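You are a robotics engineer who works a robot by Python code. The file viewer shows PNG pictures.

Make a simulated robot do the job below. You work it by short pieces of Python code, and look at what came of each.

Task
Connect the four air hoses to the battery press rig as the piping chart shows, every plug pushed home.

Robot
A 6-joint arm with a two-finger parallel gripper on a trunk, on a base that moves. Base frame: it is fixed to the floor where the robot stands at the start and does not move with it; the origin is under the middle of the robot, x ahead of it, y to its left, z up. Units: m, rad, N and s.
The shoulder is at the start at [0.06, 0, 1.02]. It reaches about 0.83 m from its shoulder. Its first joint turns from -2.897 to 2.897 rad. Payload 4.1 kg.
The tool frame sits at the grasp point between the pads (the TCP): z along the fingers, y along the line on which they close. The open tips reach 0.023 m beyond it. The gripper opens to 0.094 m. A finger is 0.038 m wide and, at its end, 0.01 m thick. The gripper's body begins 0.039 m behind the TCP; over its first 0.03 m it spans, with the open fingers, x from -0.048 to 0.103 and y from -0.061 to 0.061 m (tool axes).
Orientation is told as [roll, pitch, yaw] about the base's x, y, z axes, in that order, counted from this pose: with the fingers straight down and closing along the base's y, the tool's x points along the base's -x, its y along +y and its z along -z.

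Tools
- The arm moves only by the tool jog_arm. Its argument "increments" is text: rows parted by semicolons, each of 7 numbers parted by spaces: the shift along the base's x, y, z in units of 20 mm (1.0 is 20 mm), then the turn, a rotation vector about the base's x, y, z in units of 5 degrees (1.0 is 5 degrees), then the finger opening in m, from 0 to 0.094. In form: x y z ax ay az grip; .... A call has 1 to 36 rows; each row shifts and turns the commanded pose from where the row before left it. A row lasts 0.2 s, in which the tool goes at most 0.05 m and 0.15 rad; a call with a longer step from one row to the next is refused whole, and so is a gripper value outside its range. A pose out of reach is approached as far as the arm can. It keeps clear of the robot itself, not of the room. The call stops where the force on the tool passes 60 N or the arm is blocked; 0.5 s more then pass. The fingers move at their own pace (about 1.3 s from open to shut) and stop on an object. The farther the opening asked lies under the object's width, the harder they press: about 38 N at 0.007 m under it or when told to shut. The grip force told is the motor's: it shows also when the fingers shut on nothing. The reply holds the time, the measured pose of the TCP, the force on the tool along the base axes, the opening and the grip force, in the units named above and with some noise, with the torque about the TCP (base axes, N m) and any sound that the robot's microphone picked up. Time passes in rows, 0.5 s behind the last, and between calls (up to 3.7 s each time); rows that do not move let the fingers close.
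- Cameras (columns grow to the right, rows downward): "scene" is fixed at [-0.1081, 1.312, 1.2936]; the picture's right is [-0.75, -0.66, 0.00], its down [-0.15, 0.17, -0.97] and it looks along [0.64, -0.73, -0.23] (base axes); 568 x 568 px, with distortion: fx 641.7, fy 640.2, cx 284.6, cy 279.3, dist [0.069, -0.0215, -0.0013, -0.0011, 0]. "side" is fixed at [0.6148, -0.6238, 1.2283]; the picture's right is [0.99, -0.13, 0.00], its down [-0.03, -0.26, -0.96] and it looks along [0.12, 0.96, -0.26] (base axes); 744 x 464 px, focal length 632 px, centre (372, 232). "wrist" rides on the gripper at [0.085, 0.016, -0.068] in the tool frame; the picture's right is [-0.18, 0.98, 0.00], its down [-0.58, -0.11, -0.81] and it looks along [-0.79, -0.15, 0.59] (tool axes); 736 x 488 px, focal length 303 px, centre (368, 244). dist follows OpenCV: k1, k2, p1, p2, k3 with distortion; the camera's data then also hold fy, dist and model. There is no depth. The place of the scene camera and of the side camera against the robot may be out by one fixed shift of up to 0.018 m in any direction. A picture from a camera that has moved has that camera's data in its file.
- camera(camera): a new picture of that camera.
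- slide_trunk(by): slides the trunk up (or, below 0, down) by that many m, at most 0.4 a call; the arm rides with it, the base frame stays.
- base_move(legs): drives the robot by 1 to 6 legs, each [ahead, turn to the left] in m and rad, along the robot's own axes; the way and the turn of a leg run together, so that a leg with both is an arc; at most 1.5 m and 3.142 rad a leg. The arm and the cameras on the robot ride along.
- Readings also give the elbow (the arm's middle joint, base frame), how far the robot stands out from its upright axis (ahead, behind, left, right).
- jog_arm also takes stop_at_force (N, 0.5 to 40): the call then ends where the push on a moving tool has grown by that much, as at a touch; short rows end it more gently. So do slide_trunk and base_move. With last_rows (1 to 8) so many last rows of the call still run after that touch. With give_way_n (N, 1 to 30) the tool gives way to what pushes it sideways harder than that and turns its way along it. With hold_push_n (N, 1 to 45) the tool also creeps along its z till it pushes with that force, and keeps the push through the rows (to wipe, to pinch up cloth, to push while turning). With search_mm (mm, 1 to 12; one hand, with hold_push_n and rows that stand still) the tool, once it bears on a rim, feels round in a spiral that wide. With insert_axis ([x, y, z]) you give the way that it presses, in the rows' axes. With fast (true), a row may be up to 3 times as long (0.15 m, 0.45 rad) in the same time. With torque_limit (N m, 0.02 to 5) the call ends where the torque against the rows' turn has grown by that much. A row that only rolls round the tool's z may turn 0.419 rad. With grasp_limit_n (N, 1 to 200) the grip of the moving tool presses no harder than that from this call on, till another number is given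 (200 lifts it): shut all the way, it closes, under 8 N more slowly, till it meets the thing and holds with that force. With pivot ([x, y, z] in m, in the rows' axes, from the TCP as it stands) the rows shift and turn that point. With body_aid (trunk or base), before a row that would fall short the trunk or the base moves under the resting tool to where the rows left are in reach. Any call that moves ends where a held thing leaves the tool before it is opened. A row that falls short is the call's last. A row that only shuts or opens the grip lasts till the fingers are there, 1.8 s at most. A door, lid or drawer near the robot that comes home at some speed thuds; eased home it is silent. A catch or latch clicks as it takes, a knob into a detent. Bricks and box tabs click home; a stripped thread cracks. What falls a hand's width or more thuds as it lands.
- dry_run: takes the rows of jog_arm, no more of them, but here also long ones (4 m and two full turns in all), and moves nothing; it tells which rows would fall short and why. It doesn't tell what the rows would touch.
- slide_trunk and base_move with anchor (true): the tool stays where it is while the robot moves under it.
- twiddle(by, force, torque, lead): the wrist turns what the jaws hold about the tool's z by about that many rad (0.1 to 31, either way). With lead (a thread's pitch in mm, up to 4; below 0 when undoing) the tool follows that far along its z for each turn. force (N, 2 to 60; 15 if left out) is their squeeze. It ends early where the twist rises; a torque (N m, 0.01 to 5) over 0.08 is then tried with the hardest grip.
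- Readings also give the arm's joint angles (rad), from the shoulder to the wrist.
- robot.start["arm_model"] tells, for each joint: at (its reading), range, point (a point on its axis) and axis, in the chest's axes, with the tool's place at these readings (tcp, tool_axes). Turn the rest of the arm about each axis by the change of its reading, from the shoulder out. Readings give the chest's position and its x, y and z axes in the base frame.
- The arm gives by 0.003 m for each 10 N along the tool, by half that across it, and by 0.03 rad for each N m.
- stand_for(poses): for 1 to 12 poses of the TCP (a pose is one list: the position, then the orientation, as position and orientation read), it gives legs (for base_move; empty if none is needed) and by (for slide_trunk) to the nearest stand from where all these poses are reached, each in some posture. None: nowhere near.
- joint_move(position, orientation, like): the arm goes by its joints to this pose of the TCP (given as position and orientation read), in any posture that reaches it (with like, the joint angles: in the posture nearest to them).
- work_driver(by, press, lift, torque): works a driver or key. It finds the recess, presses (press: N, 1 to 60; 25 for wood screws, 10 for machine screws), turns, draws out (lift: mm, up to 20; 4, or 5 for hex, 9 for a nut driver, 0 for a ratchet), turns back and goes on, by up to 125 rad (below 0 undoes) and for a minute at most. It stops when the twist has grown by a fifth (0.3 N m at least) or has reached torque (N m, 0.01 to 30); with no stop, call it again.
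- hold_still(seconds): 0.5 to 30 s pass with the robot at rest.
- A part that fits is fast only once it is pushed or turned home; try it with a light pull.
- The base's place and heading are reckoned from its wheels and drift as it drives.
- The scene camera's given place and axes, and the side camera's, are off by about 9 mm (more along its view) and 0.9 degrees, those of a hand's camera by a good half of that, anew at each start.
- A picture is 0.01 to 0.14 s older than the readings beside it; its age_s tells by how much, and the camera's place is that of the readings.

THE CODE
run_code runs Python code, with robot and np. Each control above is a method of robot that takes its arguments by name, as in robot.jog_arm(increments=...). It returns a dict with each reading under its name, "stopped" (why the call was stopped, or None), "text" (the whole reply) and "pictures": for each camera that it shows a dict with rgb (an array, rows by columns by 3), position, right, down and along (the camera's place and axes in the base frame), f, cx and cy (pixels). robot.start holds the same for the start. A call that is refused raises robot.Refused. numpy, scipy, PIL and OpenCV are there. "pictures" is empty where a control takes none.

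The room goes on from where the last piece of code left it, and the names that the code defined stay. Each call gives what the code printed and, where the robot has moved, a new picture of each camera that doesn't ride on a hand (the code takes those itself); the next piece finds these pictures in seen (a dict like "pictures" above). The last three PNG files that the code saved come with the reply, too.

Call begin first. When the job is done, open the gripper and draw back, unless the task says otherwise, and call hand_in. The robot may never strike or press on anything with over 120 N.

Request:
begin()

```text
The code runs in /workdir/runs/start0.
clock: 0.0
position: [0.353, 0.0897, 1.2065]
orientation: [0.001, 0.0, 0.0]
wrist_force: [-0.2, -0.2, 0.1]
torque: [0.03, -0.01, -0.04]
finger_gap: 0.0944
gripper_force: 0.0
joint angles: [-0.297, -0.208, 0.0, 1.737, 0.0, 1.613, 0.297]
elbow: [0.0323, -0.0073, 1.3308]
trunk travel left (down, up): [-0.45, 0.14]
robot x, y, heading: [-0.0014, -0.0011, -0.004]
stands out: [0.401, 0.255, 0.296, 0.268]
chest position: [0.0011, 0.0003, 1.0207]
chest axes: [[1.0, 0.0, 0.0], [0.0, 1.0, -0.0001], [0.0, 0.0001, 1.0]]
at 0 s; pictures: scene, side
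```

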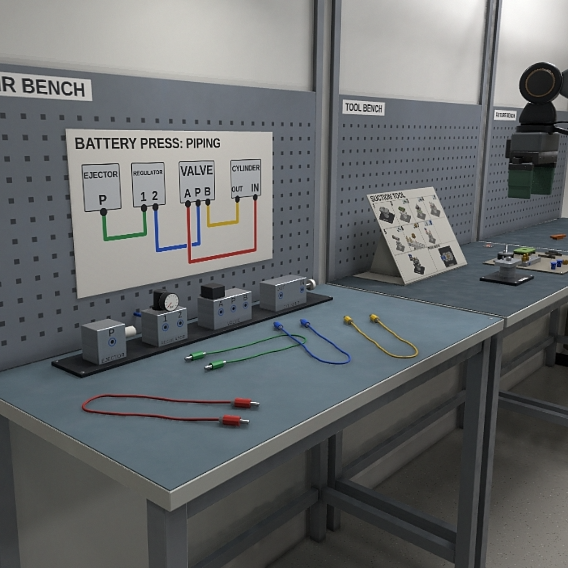

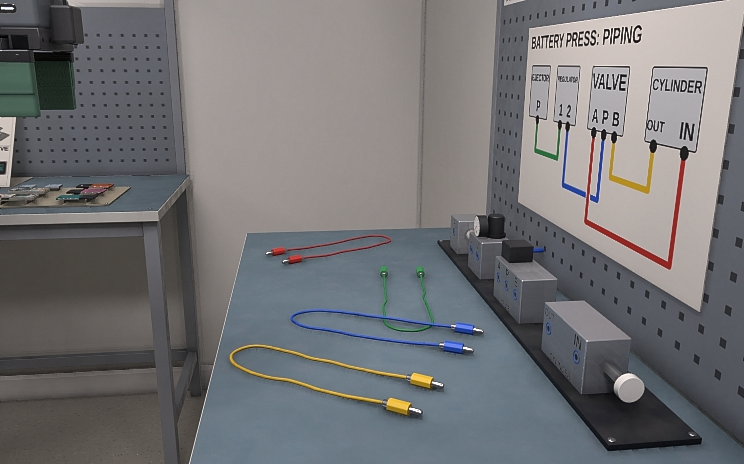

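```python
from PIL import Image
import cv2
print(robot.start.keys())
for k,v in robot.start.items():
    if k!='pictures': print(k,v)
for k,p in robot.start['pictures'].items():
    print(k,{a:b for a,b in p.items() if a!='rgb'})
r=robot.camera(camera='wrist')
print(r.keys())
p=r['pictures']['wrist']
print({a:b for a,b in p.items() if a!='rgb'})
Image.fromarray(p['rgb']).save('w.png')
s=robot.start['pictures']['scene']['rgb']
Image.fromarray(s).crop((40,110,360,440)).resize((1280,1320),Image.LANCZOS).save('s.png')
s=robot.start['pictures']['side']['rgb']
Image.fromarray(s).resize((1488,928),Image.LANCZOS).save('s2.png')
```

```text
dict_keys(['stopped', 'text', 'clock', 'position', 'orientation', 'wrist_force', 'torque', 'finger_gap', 'gripper_force', 'joint angles', 'elbow', 'trunk travel left (down, up)', 'robot x, y, heading', 'stands out', 'chest position', 'chest axes', 'pictures', 'arm_model'])
stopped None
text clock: 0.0
position: [0.353, 0.0897, 1.2065]
orientation: [0.001, 0.0, 0.0]
wrist_force: [-0.2, -0.2, 0.1]
torque: [0.03, -0.01, -0.04]
finger_gap: 0.0944
gripper_force: 0.0
joint angles: [-0.297, -0.208, 0.0, 1.737, 0.0, 1.613, 0.297]
elbow: [0.0323, -0.0073, 1.3308]
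trunk travel left (down, up): [-0.45, 0.14]
robot x, y, heading: [-0.0014, -0.0011, -0.004]
stands out: [0.401, 0.255, 0.296, 0.268]
chest position: [0.0011, 0.0003, 1.0207]
chest axes: [[1.0, 0.0, 0.0], [0.0, 1.0, -0.0001], [0.0, 0.0001, 1.0]]
clock 0.0
position [0.353, 0.0897, 1.2065]
orientation [0.001, 0.0, 0.0]
wrist_force [-0.2, -0.2, 0.1]
torque [0.03, -0.01, -0.04]
finger_gap 0.0944
gripper_force 0.0
joint angles [-0.297, -0.208, 0.0, 1.737, 0.0, 1.613, 0.297]
elbow [0.0323, -0.0073, 1.3308]
trunk travel left (down, up) [-0.45, 0.14]
robot x, y, heading [-0.0014, -0.0011, -0.004]
stands out [0.401, 0.255, 0.296, 0.268]
chest position [0.0011, 0.0003, 1.0207]
chest axes [[1.0, 0.0, 0.0], [0.0, 1.0, -0.0001], [0.0, 0.0001, 1.0]]
arm_model {'at': [-0.29688, -0.20822, 0.0, 1.7373, 0.0, 1.61251, 0.29671], 'range': [[-2.86234, 2.86234], [-1.46608, 2.05949], [0.0, 0.0], [0.03491, 2.56563], [-2.86234, 2.86234], [-2.00713, 2.00713], [-3.00197, 3.00197]], 'point': [[0.06, -0.0001, -0.1608], [0.06, -0.0001, 0.0001], [0.0415, -0.0057, 0.0917], [0.0322, -0.0086, 0.313], [0.1338, 0.0225, 0.3537], [0.3526, 0.0894, 0.3632], [0.3526, 0.0894, 0.2932]], 'axis': [[0.0, 0.0001, -1.0], [-0.2925, 0.9563, 0.0001], [0.0, 0.0, 0.0], [-0.2925, 0.9563, 0.0001], [0.9554, 0.2922, 0.0417], [-0.2925, 0.9563, 0.0], [0.0, 0.0, -1.0]], 'slides': [False, False, False, False, False, False, False], 'tcp': [0.3526, 0.0894, 0.1862], 'tool_axes': [[-1.0, -0.0001, 0.0], [-0.0001, 1.0, 0.0], [0.0, 0.0, -1.0]]}
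scene {'position': array([-0.1081,  1.312 ,  1.2936]), 'right': array([-0.7497, -0.6618,  0.    ]), 'down': array([-0.1531,  0.1734, -0.9729]), 'along': array([ 0.6439, -0.7293, -0.2313]), 'f': 641.7, 'cx': 284.6, 'cy': 279.3, 'fy': 640.2, 'dist': array([ 0.069 , -0.0215, -0.0013, -0.0011,  0.    ]), 'model': 'radial', 'age_s': 0.048}
wrist {'position': array([0.2671, 0.1054, 1.2742]), 'right': array([ 1.848e-01,  9.827e-01, -3.000e-04]), 'down': array([ 0.5821, -0.1093,  0.8057]), 'along': array([ 0.7919, -0.1492, -0.5923]), 'f': 302.6, 'cx': 368.0, 'cy': 244.0, 'age_s': 0.02}
side {'position': array([ 0.6148, -0.6238,  1.2283]), 'right': array([ 0.992 , -0.1264,  0.    ]), 'down': array([-0.0333, -0.261 , -0.9648]), 'along': array([ 0.1219,  0.957 , -0.2632]), 'f': 631.7, 'cx': 372.0, 'cy': 232.0, 'age_s': 0.021}
dict_keys(['stopped', 'text', 'taken', 'pictures'])
{'position': array([0.2671, 0.1054, 1.2742]), 'right': array([ 1.848e-01,  9.827e-01, -3.000e-04]), 'down': array([ 0.5821, -0.1093,  0.8057]), 'along': array([ 0.7919, -0.1492, -0.5923]), 'f': 302.6, 'cx': 368.0, 'cy': 244.0, 'age_s': 0.02}
at 0 s; pictures: w.png, s.png, s2.png
```

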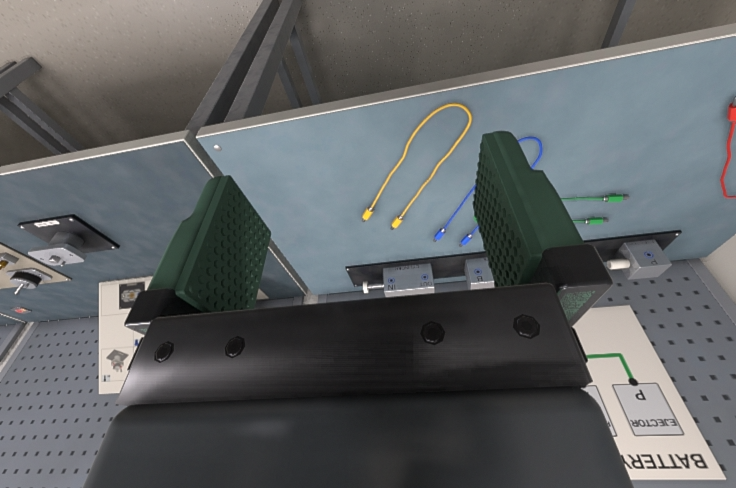

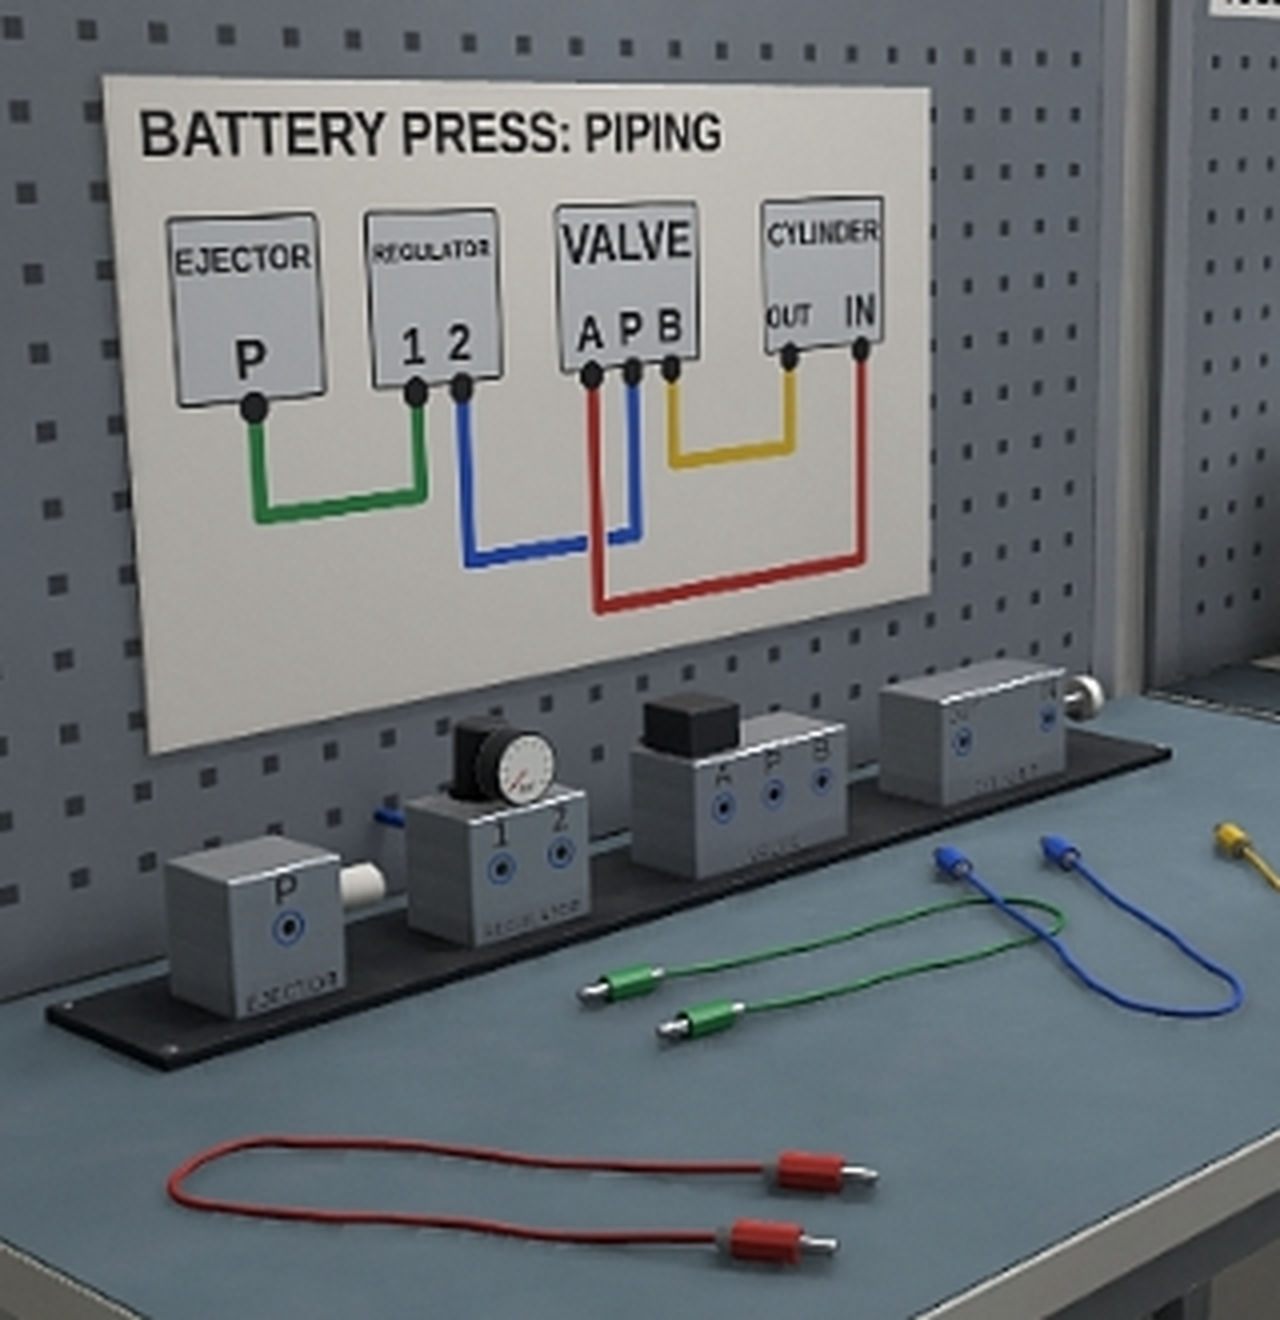

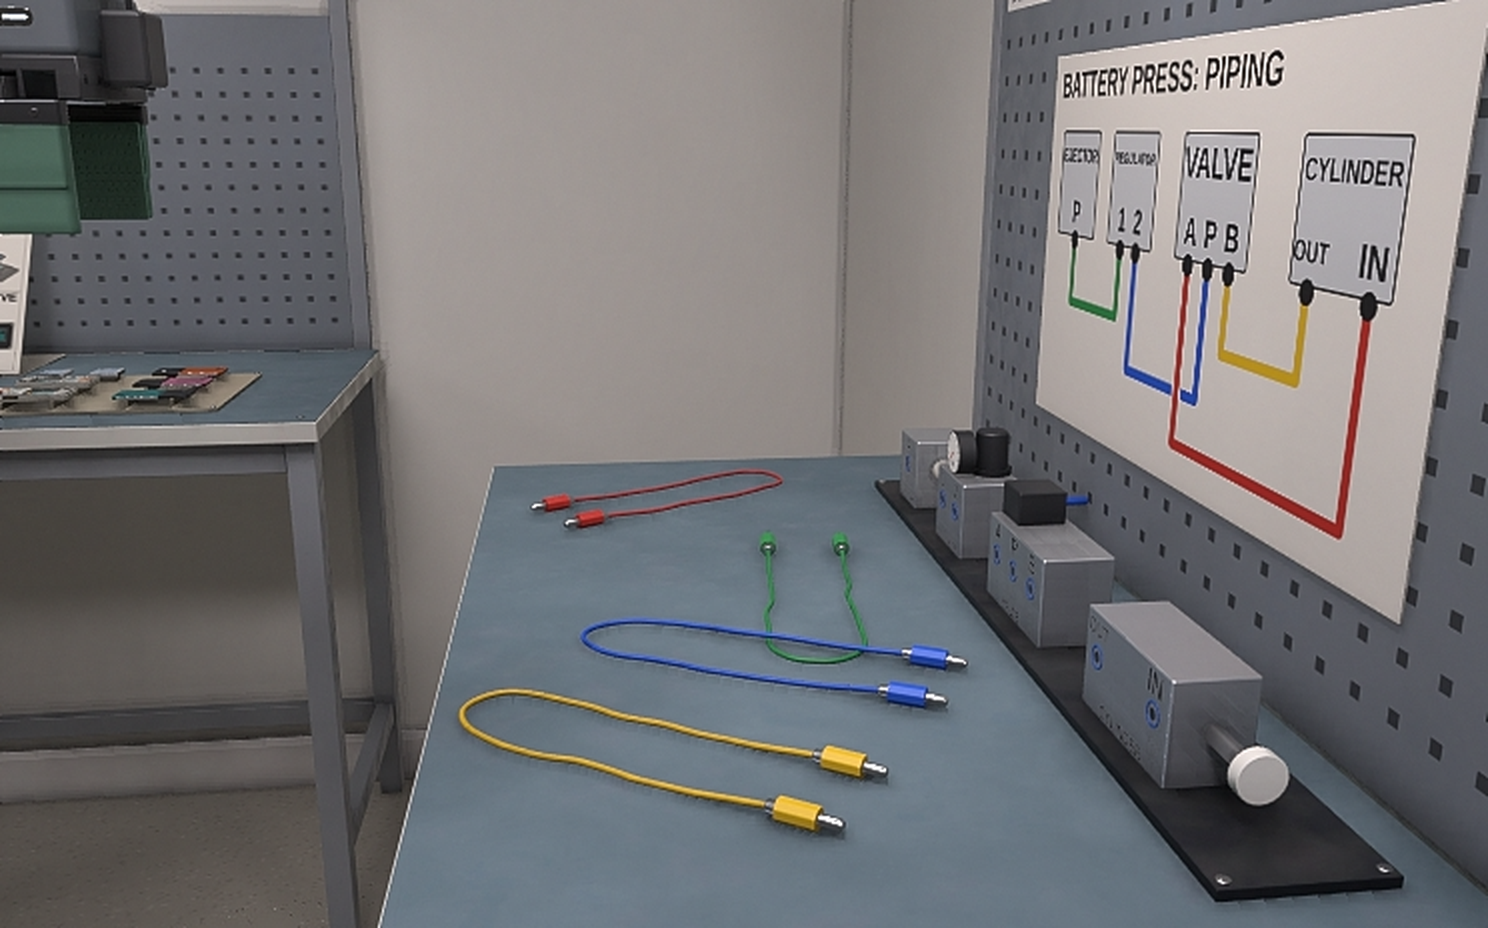

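```python
from scipy.spatial.transform import Rotation as Rot
def ray(p,u,v):
    x=(u-p['cx'])/p['f']; y=(v-p['cy'])/p.get('fy',p['f'])
    if 'dist' in p:
        K=np.array([[p['f'],0,p['cx']],[0,p['fy'],p['cy']],[0,0,1]])
        x,y=cv2.undistortPoints(np.array([[[u,v]]],float),K,np.array(p['dist']))[0,0]
    d=np.array(p['along'])+x*np.array(p['right'])+y*np.array(p['down'])
    return np.array(p['position'],float),d/np.linalg.norm(d)
def proj(p,X):
    d=np.array(X)-p['position']
    z=d@p['along']; x=d@p['right']/z; y=d@p['down']/z
    if 'dist' in p:
        k1,k2,p1,p2,k3=p['dist']; r2=x*x+y*y; f=1+k1*r2+k2*r2*r2
        x,y=x*f+2*p1*x*y+p2*(r2+2*x*x), y*f+p1*(r2+2*y*y)+2*p2*x*y
    return np.array([p['cx']+p['f']*x,p['cy']+p.get('fy',p['f'])*y])
def tri(obs):
    A=np.zeros((3,3));b=np.zeros(3)
    rs=[ray(*o) for o in obs]
    for o,d in rs:
        M=np.eye(3)-np.outer(d,d);A+=M;b+=M@o
    X=np.linalg.solve(A,b)
    return X,[round(float(np.linalg.norm(np.cross(X-o,d))),4) for o,d in rs]
def onz(p,u,v,z):
    o,d=ray(p,u,v); return o+d*(z-o[2])/d[2]
np.set_printoptions(precision=4,suppress=True,linewidth=150)
S0=robot.start['pictures']['scene'];D0=robot.start['pictures']['side'];W0=p
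def sc(u,v): return (S0,40+u/4-0.375,110+v/4-0.375)
def sd(u,v): return (D0,u/2-.25,v/2-.25)
pts={'ejP':[sc(288,927),sd(908,464)],'r1':[sc(501,868),sd(943,497)],'r2':[sc(561,852),sd(955,511)],
'vA':[sc(723,807),sd(997,554)],'vP':[sc(774,793),sd(1013,571)],'vB':[sc(822,779),sd(1031,588)],
'cOUT':[sc(963,741),sd(1097,657)],'cIN':[sc(1048,718),sd(1153,714)],
'red1':[sc(810,1171),sd(592,518)],'red2':[sc(766,1242),sd(556,503)],
'g1':[sc(628,982),sd(841,541),(W0,597,220)],'g2':[sc(710,1018),sd(768,541),(W0,617,198)],
'b1':[sc(952,862),sd(929,657),(W0,466,239)],'b2':[sc(1060,852),sd(907,694),(W0,440,234)],
'y1':[sc(1231,840),sd(843,762),(W0,397,222)],'y2':[(S0,374,318),sd(797,812),(W0,368,214)],
'gauge':[sc(524,768),sd(955,452)],'platecorner':[sc(1170,750),sd(1215,885)],
}
for k,v in pts.items(): print(k,*tri(v))
print(onz(D0,247,233,0.85),onz(D0,190,463,0.85))
```

```text
ejP [0.9487 0.6301 0.8787] [0.0008, 0.0008]
r1 [0.9489 0.5    0.8796] [0.0009, 0.0009]
r2 [0.9489 0.4591 0.8786] [0.0005, 0.0005]
vA [0.9496 0.3392 0.878 ] [0.0008, 0.0008]
vP [0.9495 0.2984 0.8777] [0.0008, 0.0008]
vB [0.9499 0.2581 0.8781] [0.0011, 0.0011]
cOUT [0.9507 0.1301 0.8765] [0.0013, 0.0013]
cIN [0.9514 0.045  0.8757] [0.0017, 0.0017]
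red1 [0.6151 0.6024 0.8396] [0.001, 0.001]
red2 [0.5787 0.6622 0.8395] [0.0, 0.0]
g1 [0.8498 0.5011 0.8403] [0.0023, 0.0013, 0.0022]
g2 [0.7804 0.5098 0.8413] [0.0034, 0.0018, 0.0038]
b1 [0.8669 0.2302 0.8383] [0.0032, 0.0033, 0.0045]
b2 [0.8345 0.1697 0.8382] [0.0041, 0.0033, 0.0054]
y1 [0.7719 0.0784 0.8385] [0.0058, 0.0053, 0.007]
y2 [0.7329 0.0212 0.839 ] [0.0068, 0.0053, 0.0078]
gauge [0.9524 0.4791 0.9297] [0.0006, 0.0006]
platecorner [ 0.937  -0.07    0.8333] [0.002, 0.002]
[0.5084 0.7789 0.85  ] [ 0.5067 -0.0723  0.85  ]
at 0 s; pictures: none, as the robot has not moved
```

```python
R0=np.diag([-1.,1,-1])
def Rof(o): return Rot.from_euler('xyz',o).as_matrix()@R0
def oof(R): return Rot.from_matrix(R@R0).as_euler('xyz')
ST={'r':robot.start,'g':0.094}
def upd(r,show=True):
    ST['r']=r
    if show: brief(r)
    return r
def brief(r):
    extra=[l for l in r['text'].split('\n') if not any(l.startswith(k) for k in ['clock','position','orientation','wrist_force','torque','finger_gap','gripper_force','joint angles','elbow','trunk travel','robot x','stands out','chest'])]
    print('p',r['position'],'o',np.round(np.degrees(r['orientation']),1),'F',r['wrist_force'],'T',r['torque'],'gap',r['finger_gap'],r['gripper_force'],'stop',r['stopped'],extra)
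def P(): return np.array(ST['r']['position'],float)
def RR(): return Rof(ST['r']['orientation'])
def rows_to(pos,R=None,g=None,step=0.025,astep=0.1,p0=None,Rs=None,nmin=1):
    p0=P() if p0 is None else p0; Rs=RR() if Rs is None else Rs
    g=ST['g'] if g is None else g
    d=np.array(pos)-p0
    rv=np.zeros(3) if R is None else Rot.from_matrix(R@Rs.T).as_rotvec()
    n=int(max(nmin,np.ceil(np.linalg.norm(d)/step),np.ceil(np.linalg.norm(rv)/astep)))
    return [list(d/n/0.02)+list(np.degrees(rv)/n/5)+[g]]*n
def fmt(rows): return '; '.join(' '.join('%.5f'%x for x in r) for r in rows)
def jog(rows,show=True,**kw):
    for i in range(0,len(rows),36):
        r=robot.jog_arm(increments=fmt(rows[i:i+36]),**kw)
        ST['g']=rows[i:i+36][-1][6]
        upd(r,False)
        if r['stopped']: break
    if show: brief(r)
    return r
def go(pos,R=None,g=None,step=0.025,astep=0.1,show=True,**kw):
    return jog(rows_to(pos,R,g,step,astep),show=show,**kw)
def rel(d,**kw): return go(P()+np.array(d),**kw)
def grip(g,n=3,**kw): return jog([[0]*6+[g]]*n,**kw)
def ori(pitch=0,yaw=0,roll=0): return Rof(np.radians([roll,pitch,yaw]))
PICS={}
def cam(name='wrist',key=None,save=None,scale=1,crop=None):
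    p=robot.camera(camera=name)['pictures'][name]
    p['tcp']=P();p['R']=RR()
    if key: PICS[key]=p
    if save: show(p,save,scale,crop)
    return p
def show(p,fn,scale=1,crop=None):
    im=Image.fromarray(p['rgb'])
    if crop: im=im.crop(crop)
    if scale!=1: im=im.resize((int(im.width*scale),int(im.height*scale)),Image.BICUBIC)
    im.save(fn)
rows=rows_to([0.36,0.09,1.2],ori(55,0))
print(robot.dry_run(increments=fmt(rows))['text'])
jog(rows)
cam(save='w.png',scale=1.5)
print(ST['r']['text'])
```

```text
would fall short: row 6, 7, 8, 9, 10 (row 6: joint 5 at its end (1 is at the shoulder); short by 0.001 m and 0.105 rad; no clear posture reaches the last pose from here; it does with the base 0.2 m ahead and 0.0 to the left and the trunk moved by -0.15; it does with the tool turned by [0.209, -0.367, -0.297] rad about the base axes; with body_aid the robot looks for a place from which the rows are in reach)
p [0.3562, 0.0912, 1.2012] o [ 0.3 27.3  0.1] F [-0.9, 0.0, 0.0] T [0.03, -0.02, 0.01] gap 0.0944 0.1 stop None ['out of reach, approached as far as the arm can: row 6 (row 6: joint 5 at its end (1 is at the shoulder); short by 0.001 m and 0.105 rad)', "joints allow a turn about the tool's z of: [2.618, -3.142]"]
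clock: 1.6
position: [0.3562, 0.0912, 1.2012]
orientation: [0.005, 0.476, 0.002]
wrist_force: [-0.9, 0.0, 0.0]
torque: [0.03, -0.02, 0.01]
finger_gap: 0.0944
gripper_force: 0.1
joint angles: [-0.232, 0.042, 0.0, 1.552, 0.122, 2.009, 0.257]
elbow: [0.1104, 0.0104, 1.3315]
out of reach, approached as far as the arm can: row 6 (row 6: joint 5 at its end (1 is at the shoulder); short by 0.001 m and 0.105 rad)
joints allow a turn about the tool's z of: [2.618, -3.142]
trunk travel left (down, up): [-0.45, 0.14]
robot x, y, heading: [-0.0014, -0.0011, -0.004]
stands out: [0.494, 0.255, 0.296, 0.268]
chest position: [0.0009, 0.0002, 1.0207]
chest axes: [[1.0, 0.0, 0.0002], [0.0, 1.0, 0.0], [-0.0002, 0.0, 1.0]]
at 2 s; pictures: scene, side, w.png
```

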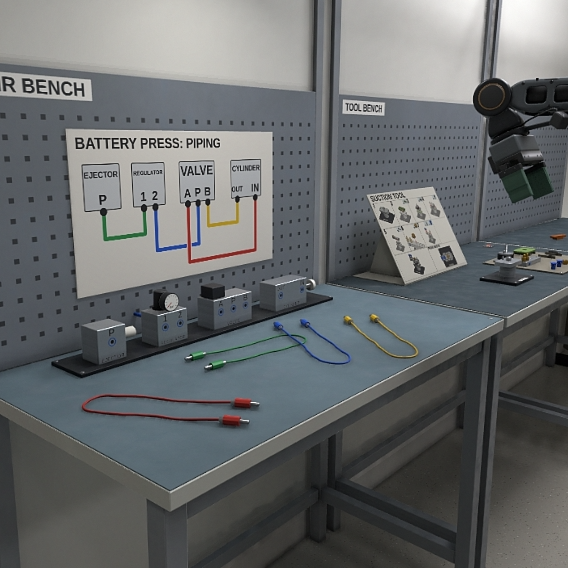

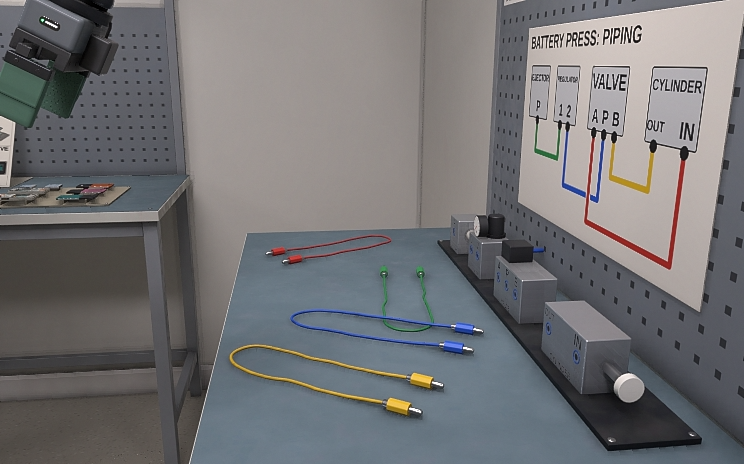

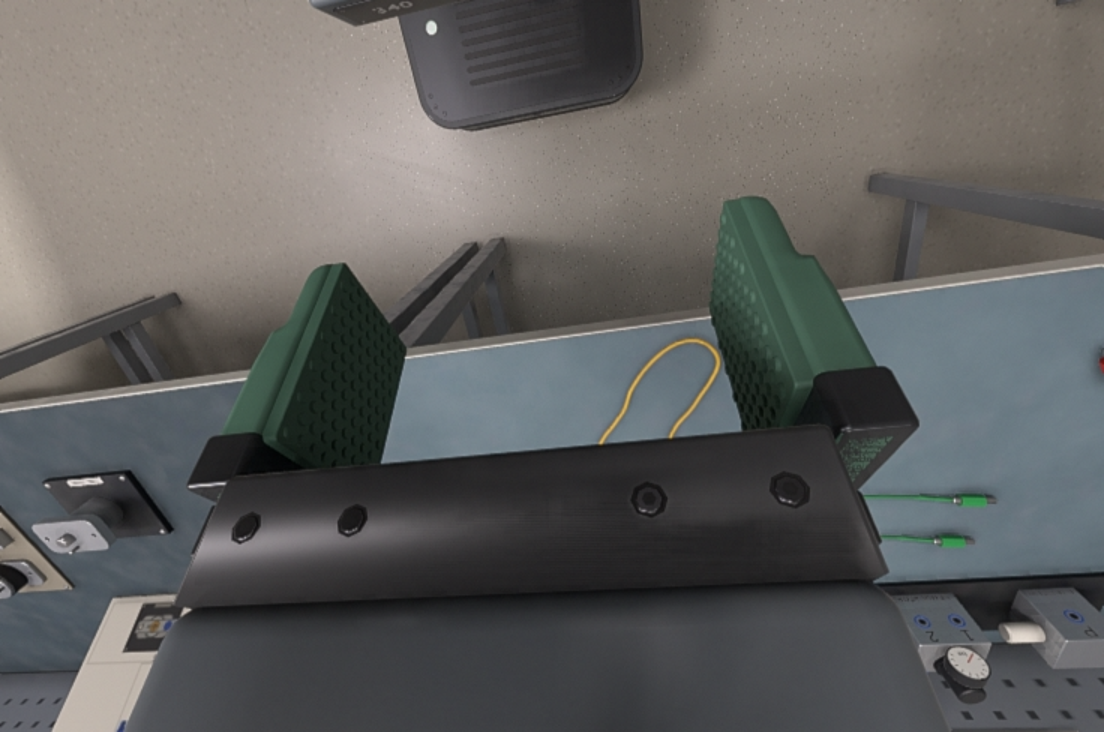

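```python
p=cam()
for z in (0,0.1,0.2,0.3): print(z,onz(p,470/1.5,128/1.5,z),onz(p,610/1.5,104/1.5,z))
print('legs',onz(p,870/1.5,182/1.5,0),onz(p,500/1.5,240/1.5,0))
go([0.38,0.09,1.2],ori(0,0))
go([0.40,0.09,1.2],ori(0,-150))
cam(key='back',save='w.png',scale=1.5)
print(ST['r']['joint angles'])
```

```text
0 [ 0.2401 -0.2032  0.    ] [0.2473 0.1568 0.    ]
0.1 [ 0.2455 -0.1795  0.1   ] [0.2521 0.1529 0.1   ]
0.2 [ 0.2508 -0.1558  0.2   ] [0.2569 0.1489 0.2   ]
0.3 [ 0.2561 -0.132   0.3   ] [0.2616 0.145  0.3   ]
legs [0.5299 0.7866 0.    ] [ 0.5299 -0.1873  0.    ]
p [0.3808, 0.0881, 1.2003] o [-0.3  0.2 -0.2] F [0.6, -0.2, -0.7] T [-0.04, 0.0, 0.0] gap 0.0944 0.2 stop None ["joints allow a turn about the tool's z of: [2.618, -3.142]"]
p [0.398, 0.0921, 1.1997] o [   0.2   -0.5 -149.9] F [-0.3, 0.3, -0.7] T [-0.05, -0.03, -0.01] gap 0.0944 0.1 stop None ["joints allow a turn about the tool's z of: [0.0, -5.76]"]
[-0.267, -0.066, 0.0, 1.62, -0.005, 1.593, 2.883]
at 9 s; pictures: scene, side, w.png
```

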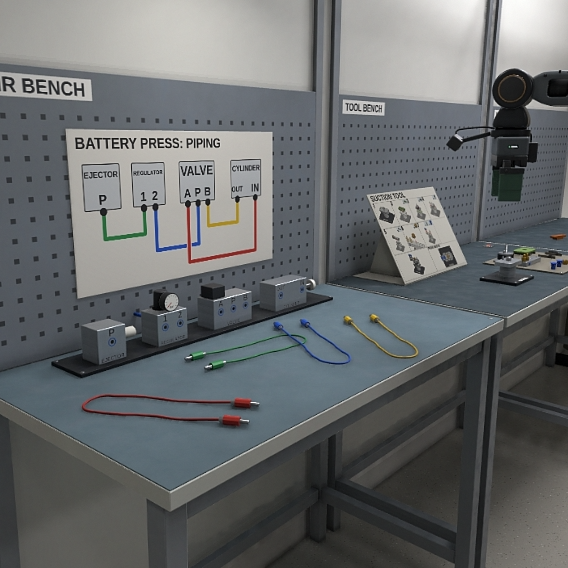

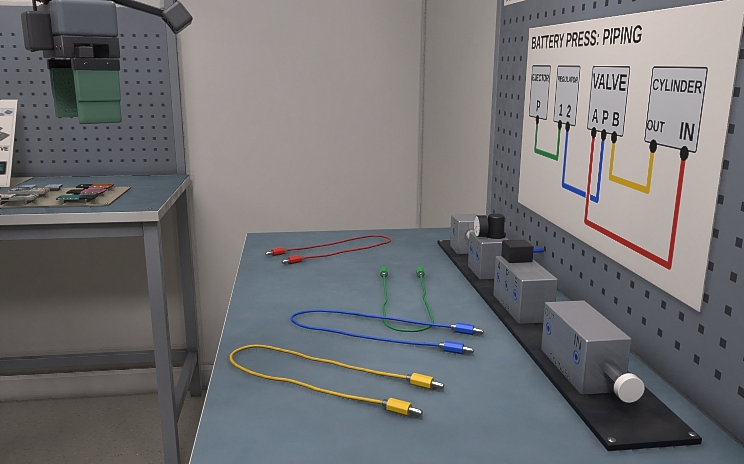

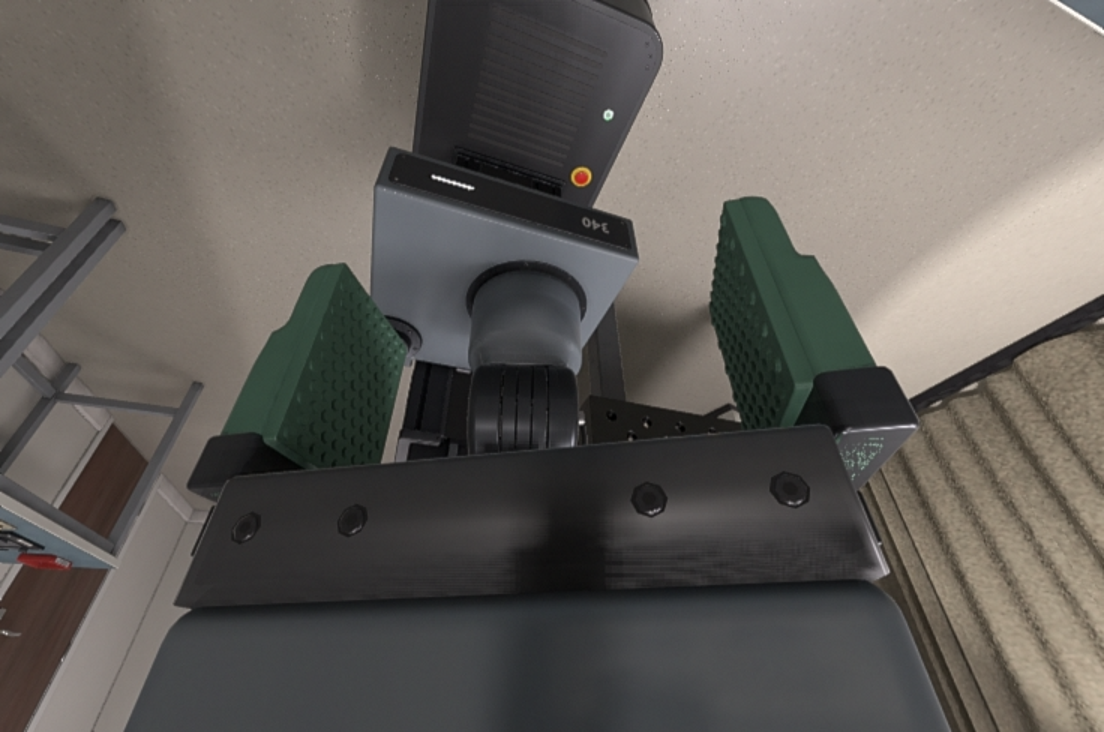

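```python
p=PICS['back']
for z in (0.7,0.75,0.8,0.86):
    print(z,onz(p,375/1.5,186/1.5,z),onz(p,637/1.5,258/1.5,z),'ring',onz(p,468/1.5,292/1.5,z),onz(p,587/1.5,303/1.5,z))
go([0.36,0.0,1.2],ori(0,0))
print(ST['r']['text'])
```

```text
0.7 [0.0625 0.2271 0.7   ] [ 0.0677 -0.1729  0.7   ] ring [-0.0961  0.0681  0.7   ] [-0.0536 -0.1375  0.7   ]
0.75 [0.0994 0.2178 0.75  ] [ 0.1041 -0.147   0.75  ] ring [-0.0452  0.0728  0.75  ] [-0.0065 -0.1147  0.75  ]
0.8 [0.1362 0.2084 0.8   ] [ 0.1405 -0.1211  0.8   ] ring [0.0056 0.0774 0.8   ] [ 0.0406 -0.0919  0.8   ]
0.86 [0.1805 0.1971 0.86  ] [ 0.1842 -0.09    0.86  ] ring [0.0667 0.083  0.86  ] [ 0.0971 -0.0646  0.86  ]
p [0.3619, -0.0001, 1.2013] o [-0.1  0.  -0.2] F [0.5, -0.2, -1.0] T [0.01, -0.02, -0.01] gap 0.0944 0.0 stop None ["joints allow a turn about the tool's z of: [2.967, -2.967]"]
clock: 14.6
position: [0.3619, -0.0001, 1.2013]
orientation: [-0.002, 0.0, -0.003]
wrist_force: [0.5, -0.2, -1.0]
torque: [0.01, -0.02, -0.01]
finger_gap: 0.0944
gripper_force: 0.0
joint angles: [-0.002, -0.223, 0.0, 1.768, -0.002, 1.599, 0.005]
elbow: [0.0228, -0.0019, 1.3301]
joints allow a turn about the tool's z of: [2.967, -2.967]
trunk travel left (down, up): [-0.45, 0.14]
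robot x, y, heading: [-0.0014, -0.0011, -0.004]
stands out: [0.41, 0.255, 0.296, 0.268]
chest position: [0.0012, 0.0003, 1.0207]
chest axes: [[1.0, 0.0, -0.0001], [0.0, 1.0, -0.0001], [0.0001, 0.0001, 1.0]]
at 15 s; pictures: scene, side
```

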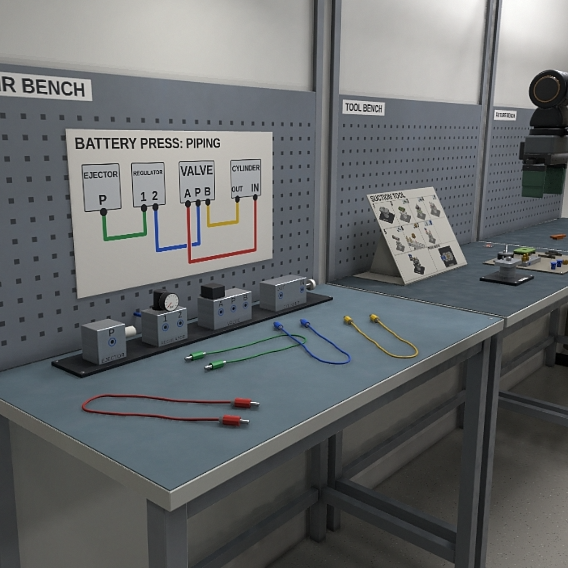

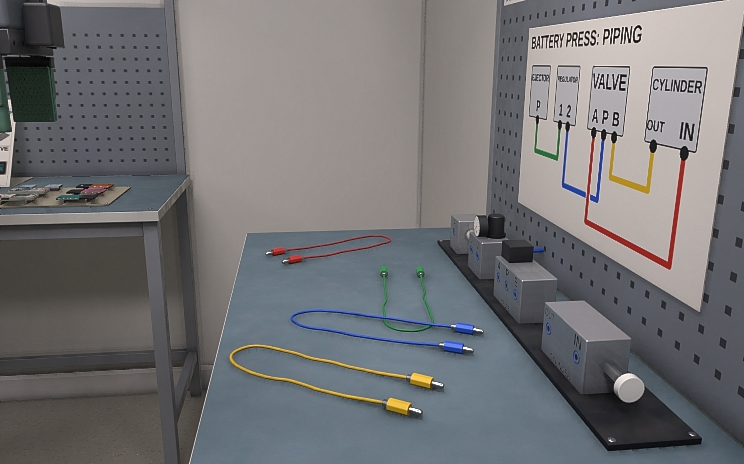

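```python
r=upd(robot.base_move(legs=[[0,1.5708],[0.33,0],[0,-1.5708]]))
print(r['robot x, y, heading'])
cam(save='w.png',scale=1.5)
```

```text
p [0.3618, 0.3098, 1.2007] o [-0.1  0.  -1.9] F [0.8, 0.1, 0.7] T [0.01, 0.02, -0.03] gap 0.0944 0.0 stop None []
[0.0018, 0.3182, -0.031]
at 24 s; pictures: scene, side, w.png
```

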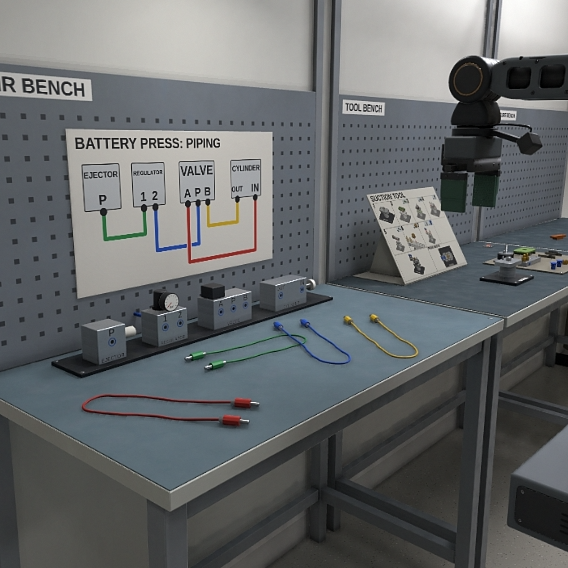

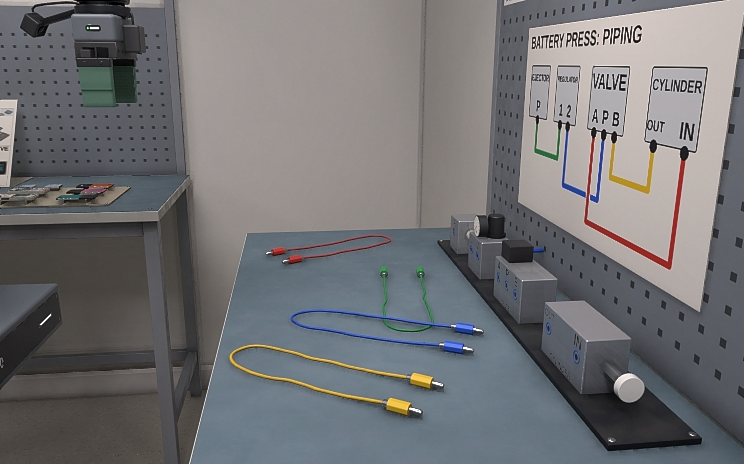

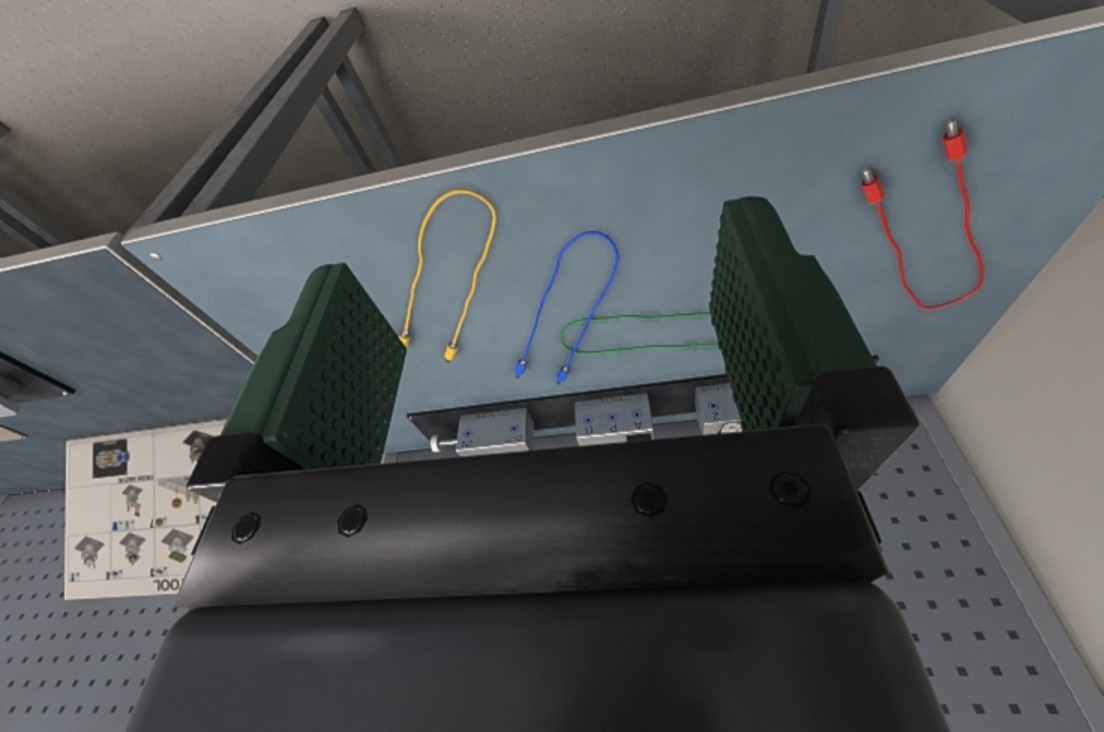

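```python
print(tri([(seen['scene'],511,473),(seen['side'],55,284)]))
r=upd(robot.base_move(legs=[[0,0.031],[0.27,0]]))
print(r['robot x, y, heading'])
cam(save='w.png',scale=1.5)
```

```text
(array([0.1842, 0.5175, 0.8371]), [0.002, 0.002])
p [0.6275, 0.322, 1.1994] o [-0.1 -0.1 -0.2] F [-0.6, 0.7, 0.5] T [-0.01, -0.01, 0.03] gap 0.0944 0.0 stop None []
[0.2698, 0.3191, 0.0]
at 27 s; pictures: scene, side, w.png
```

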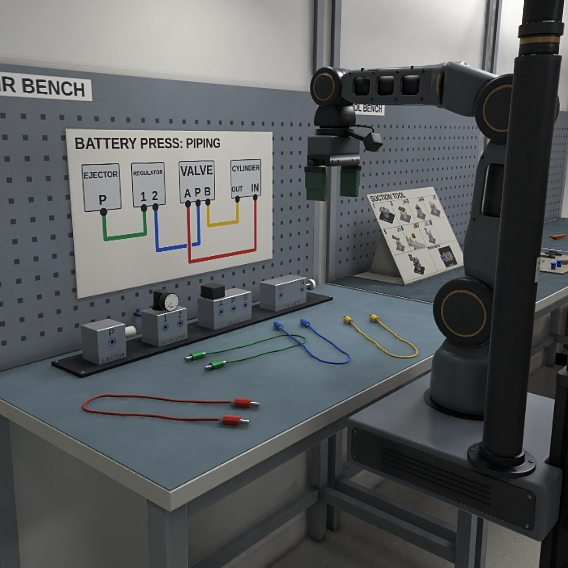

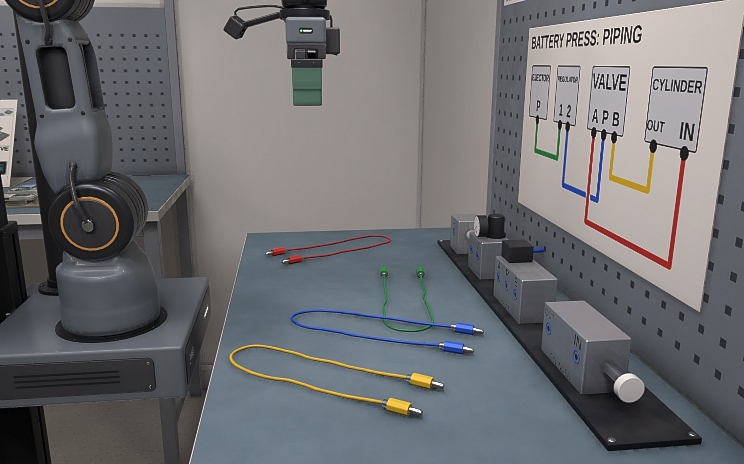

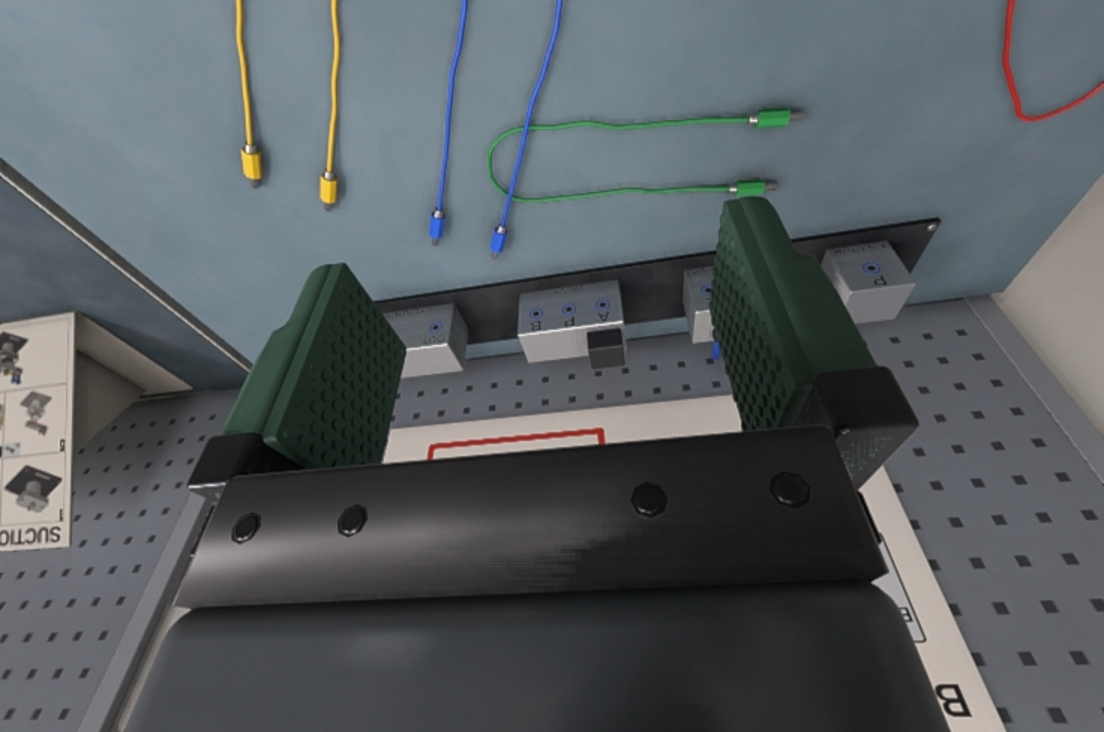

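```python
print(tri([(seen['scene'],350,421),(seen['side'],208,278)]))
r=upd(robot.base_move(legs=[[0.022,0]]))
print(r['robot x, y, heading'])
go([0.80,0.30,1.02],ori(0,0))
cam(key='c0',save='w0.png',scale=1.5)
go([0.86,0.30,0.92],ori(0,0))
cam(key='c1',save='w1.png',scale=1.5)
go([0.86,0.48,0.92],ori(0,0))
cam(key='c2',save='w2.png',scale=1.5)
```

```text
(array([0.4488, 0.5253, 0.8319]), [0.0029, 0.0029])
p [0.6505, 0.321, 1.1994] o [-0.1 -0.1 -0.2] F [-0.8, -0.1, -0.3] T [0.0, 0.04, -0.01] gap 0.0944 0.1 stop None []
[0.285, 0.3181, 0.001]
p [0.7995, 0.3014, 1.0191] o [-0.1  0.1 -0.2] F [0.0, 0.4, 0.1] T [0.0, 0.02, -0.02] gap 0.0944 0.0 stop None ["joints allow a turn about the tool's z of: [2.967, -2.967]"]
p [0.8594, 0.2988, 0.9227] o [-0.1  0.2  0.3] F [-0.3, -0.2, 0.5] T [-0.01, 0.0, -0.03] gap 0.0944 0.1 stop None ["joints allow a turn about the tool's z of: [2.967, -2.967]"]
p [0.8589, 0.4819, 0.9215] o [ 0.  -0.2 -0.1] F [-1.0, -0.5, 0.0] T [0.01, 0.0, -0.02] gap 0.0944 0.0 stop None ["joints allow a turn about the tool's z of: [2.618, -3.316]"]
at 33 s; pictures: scene, side, w0.png, w1.png, w2.png
```

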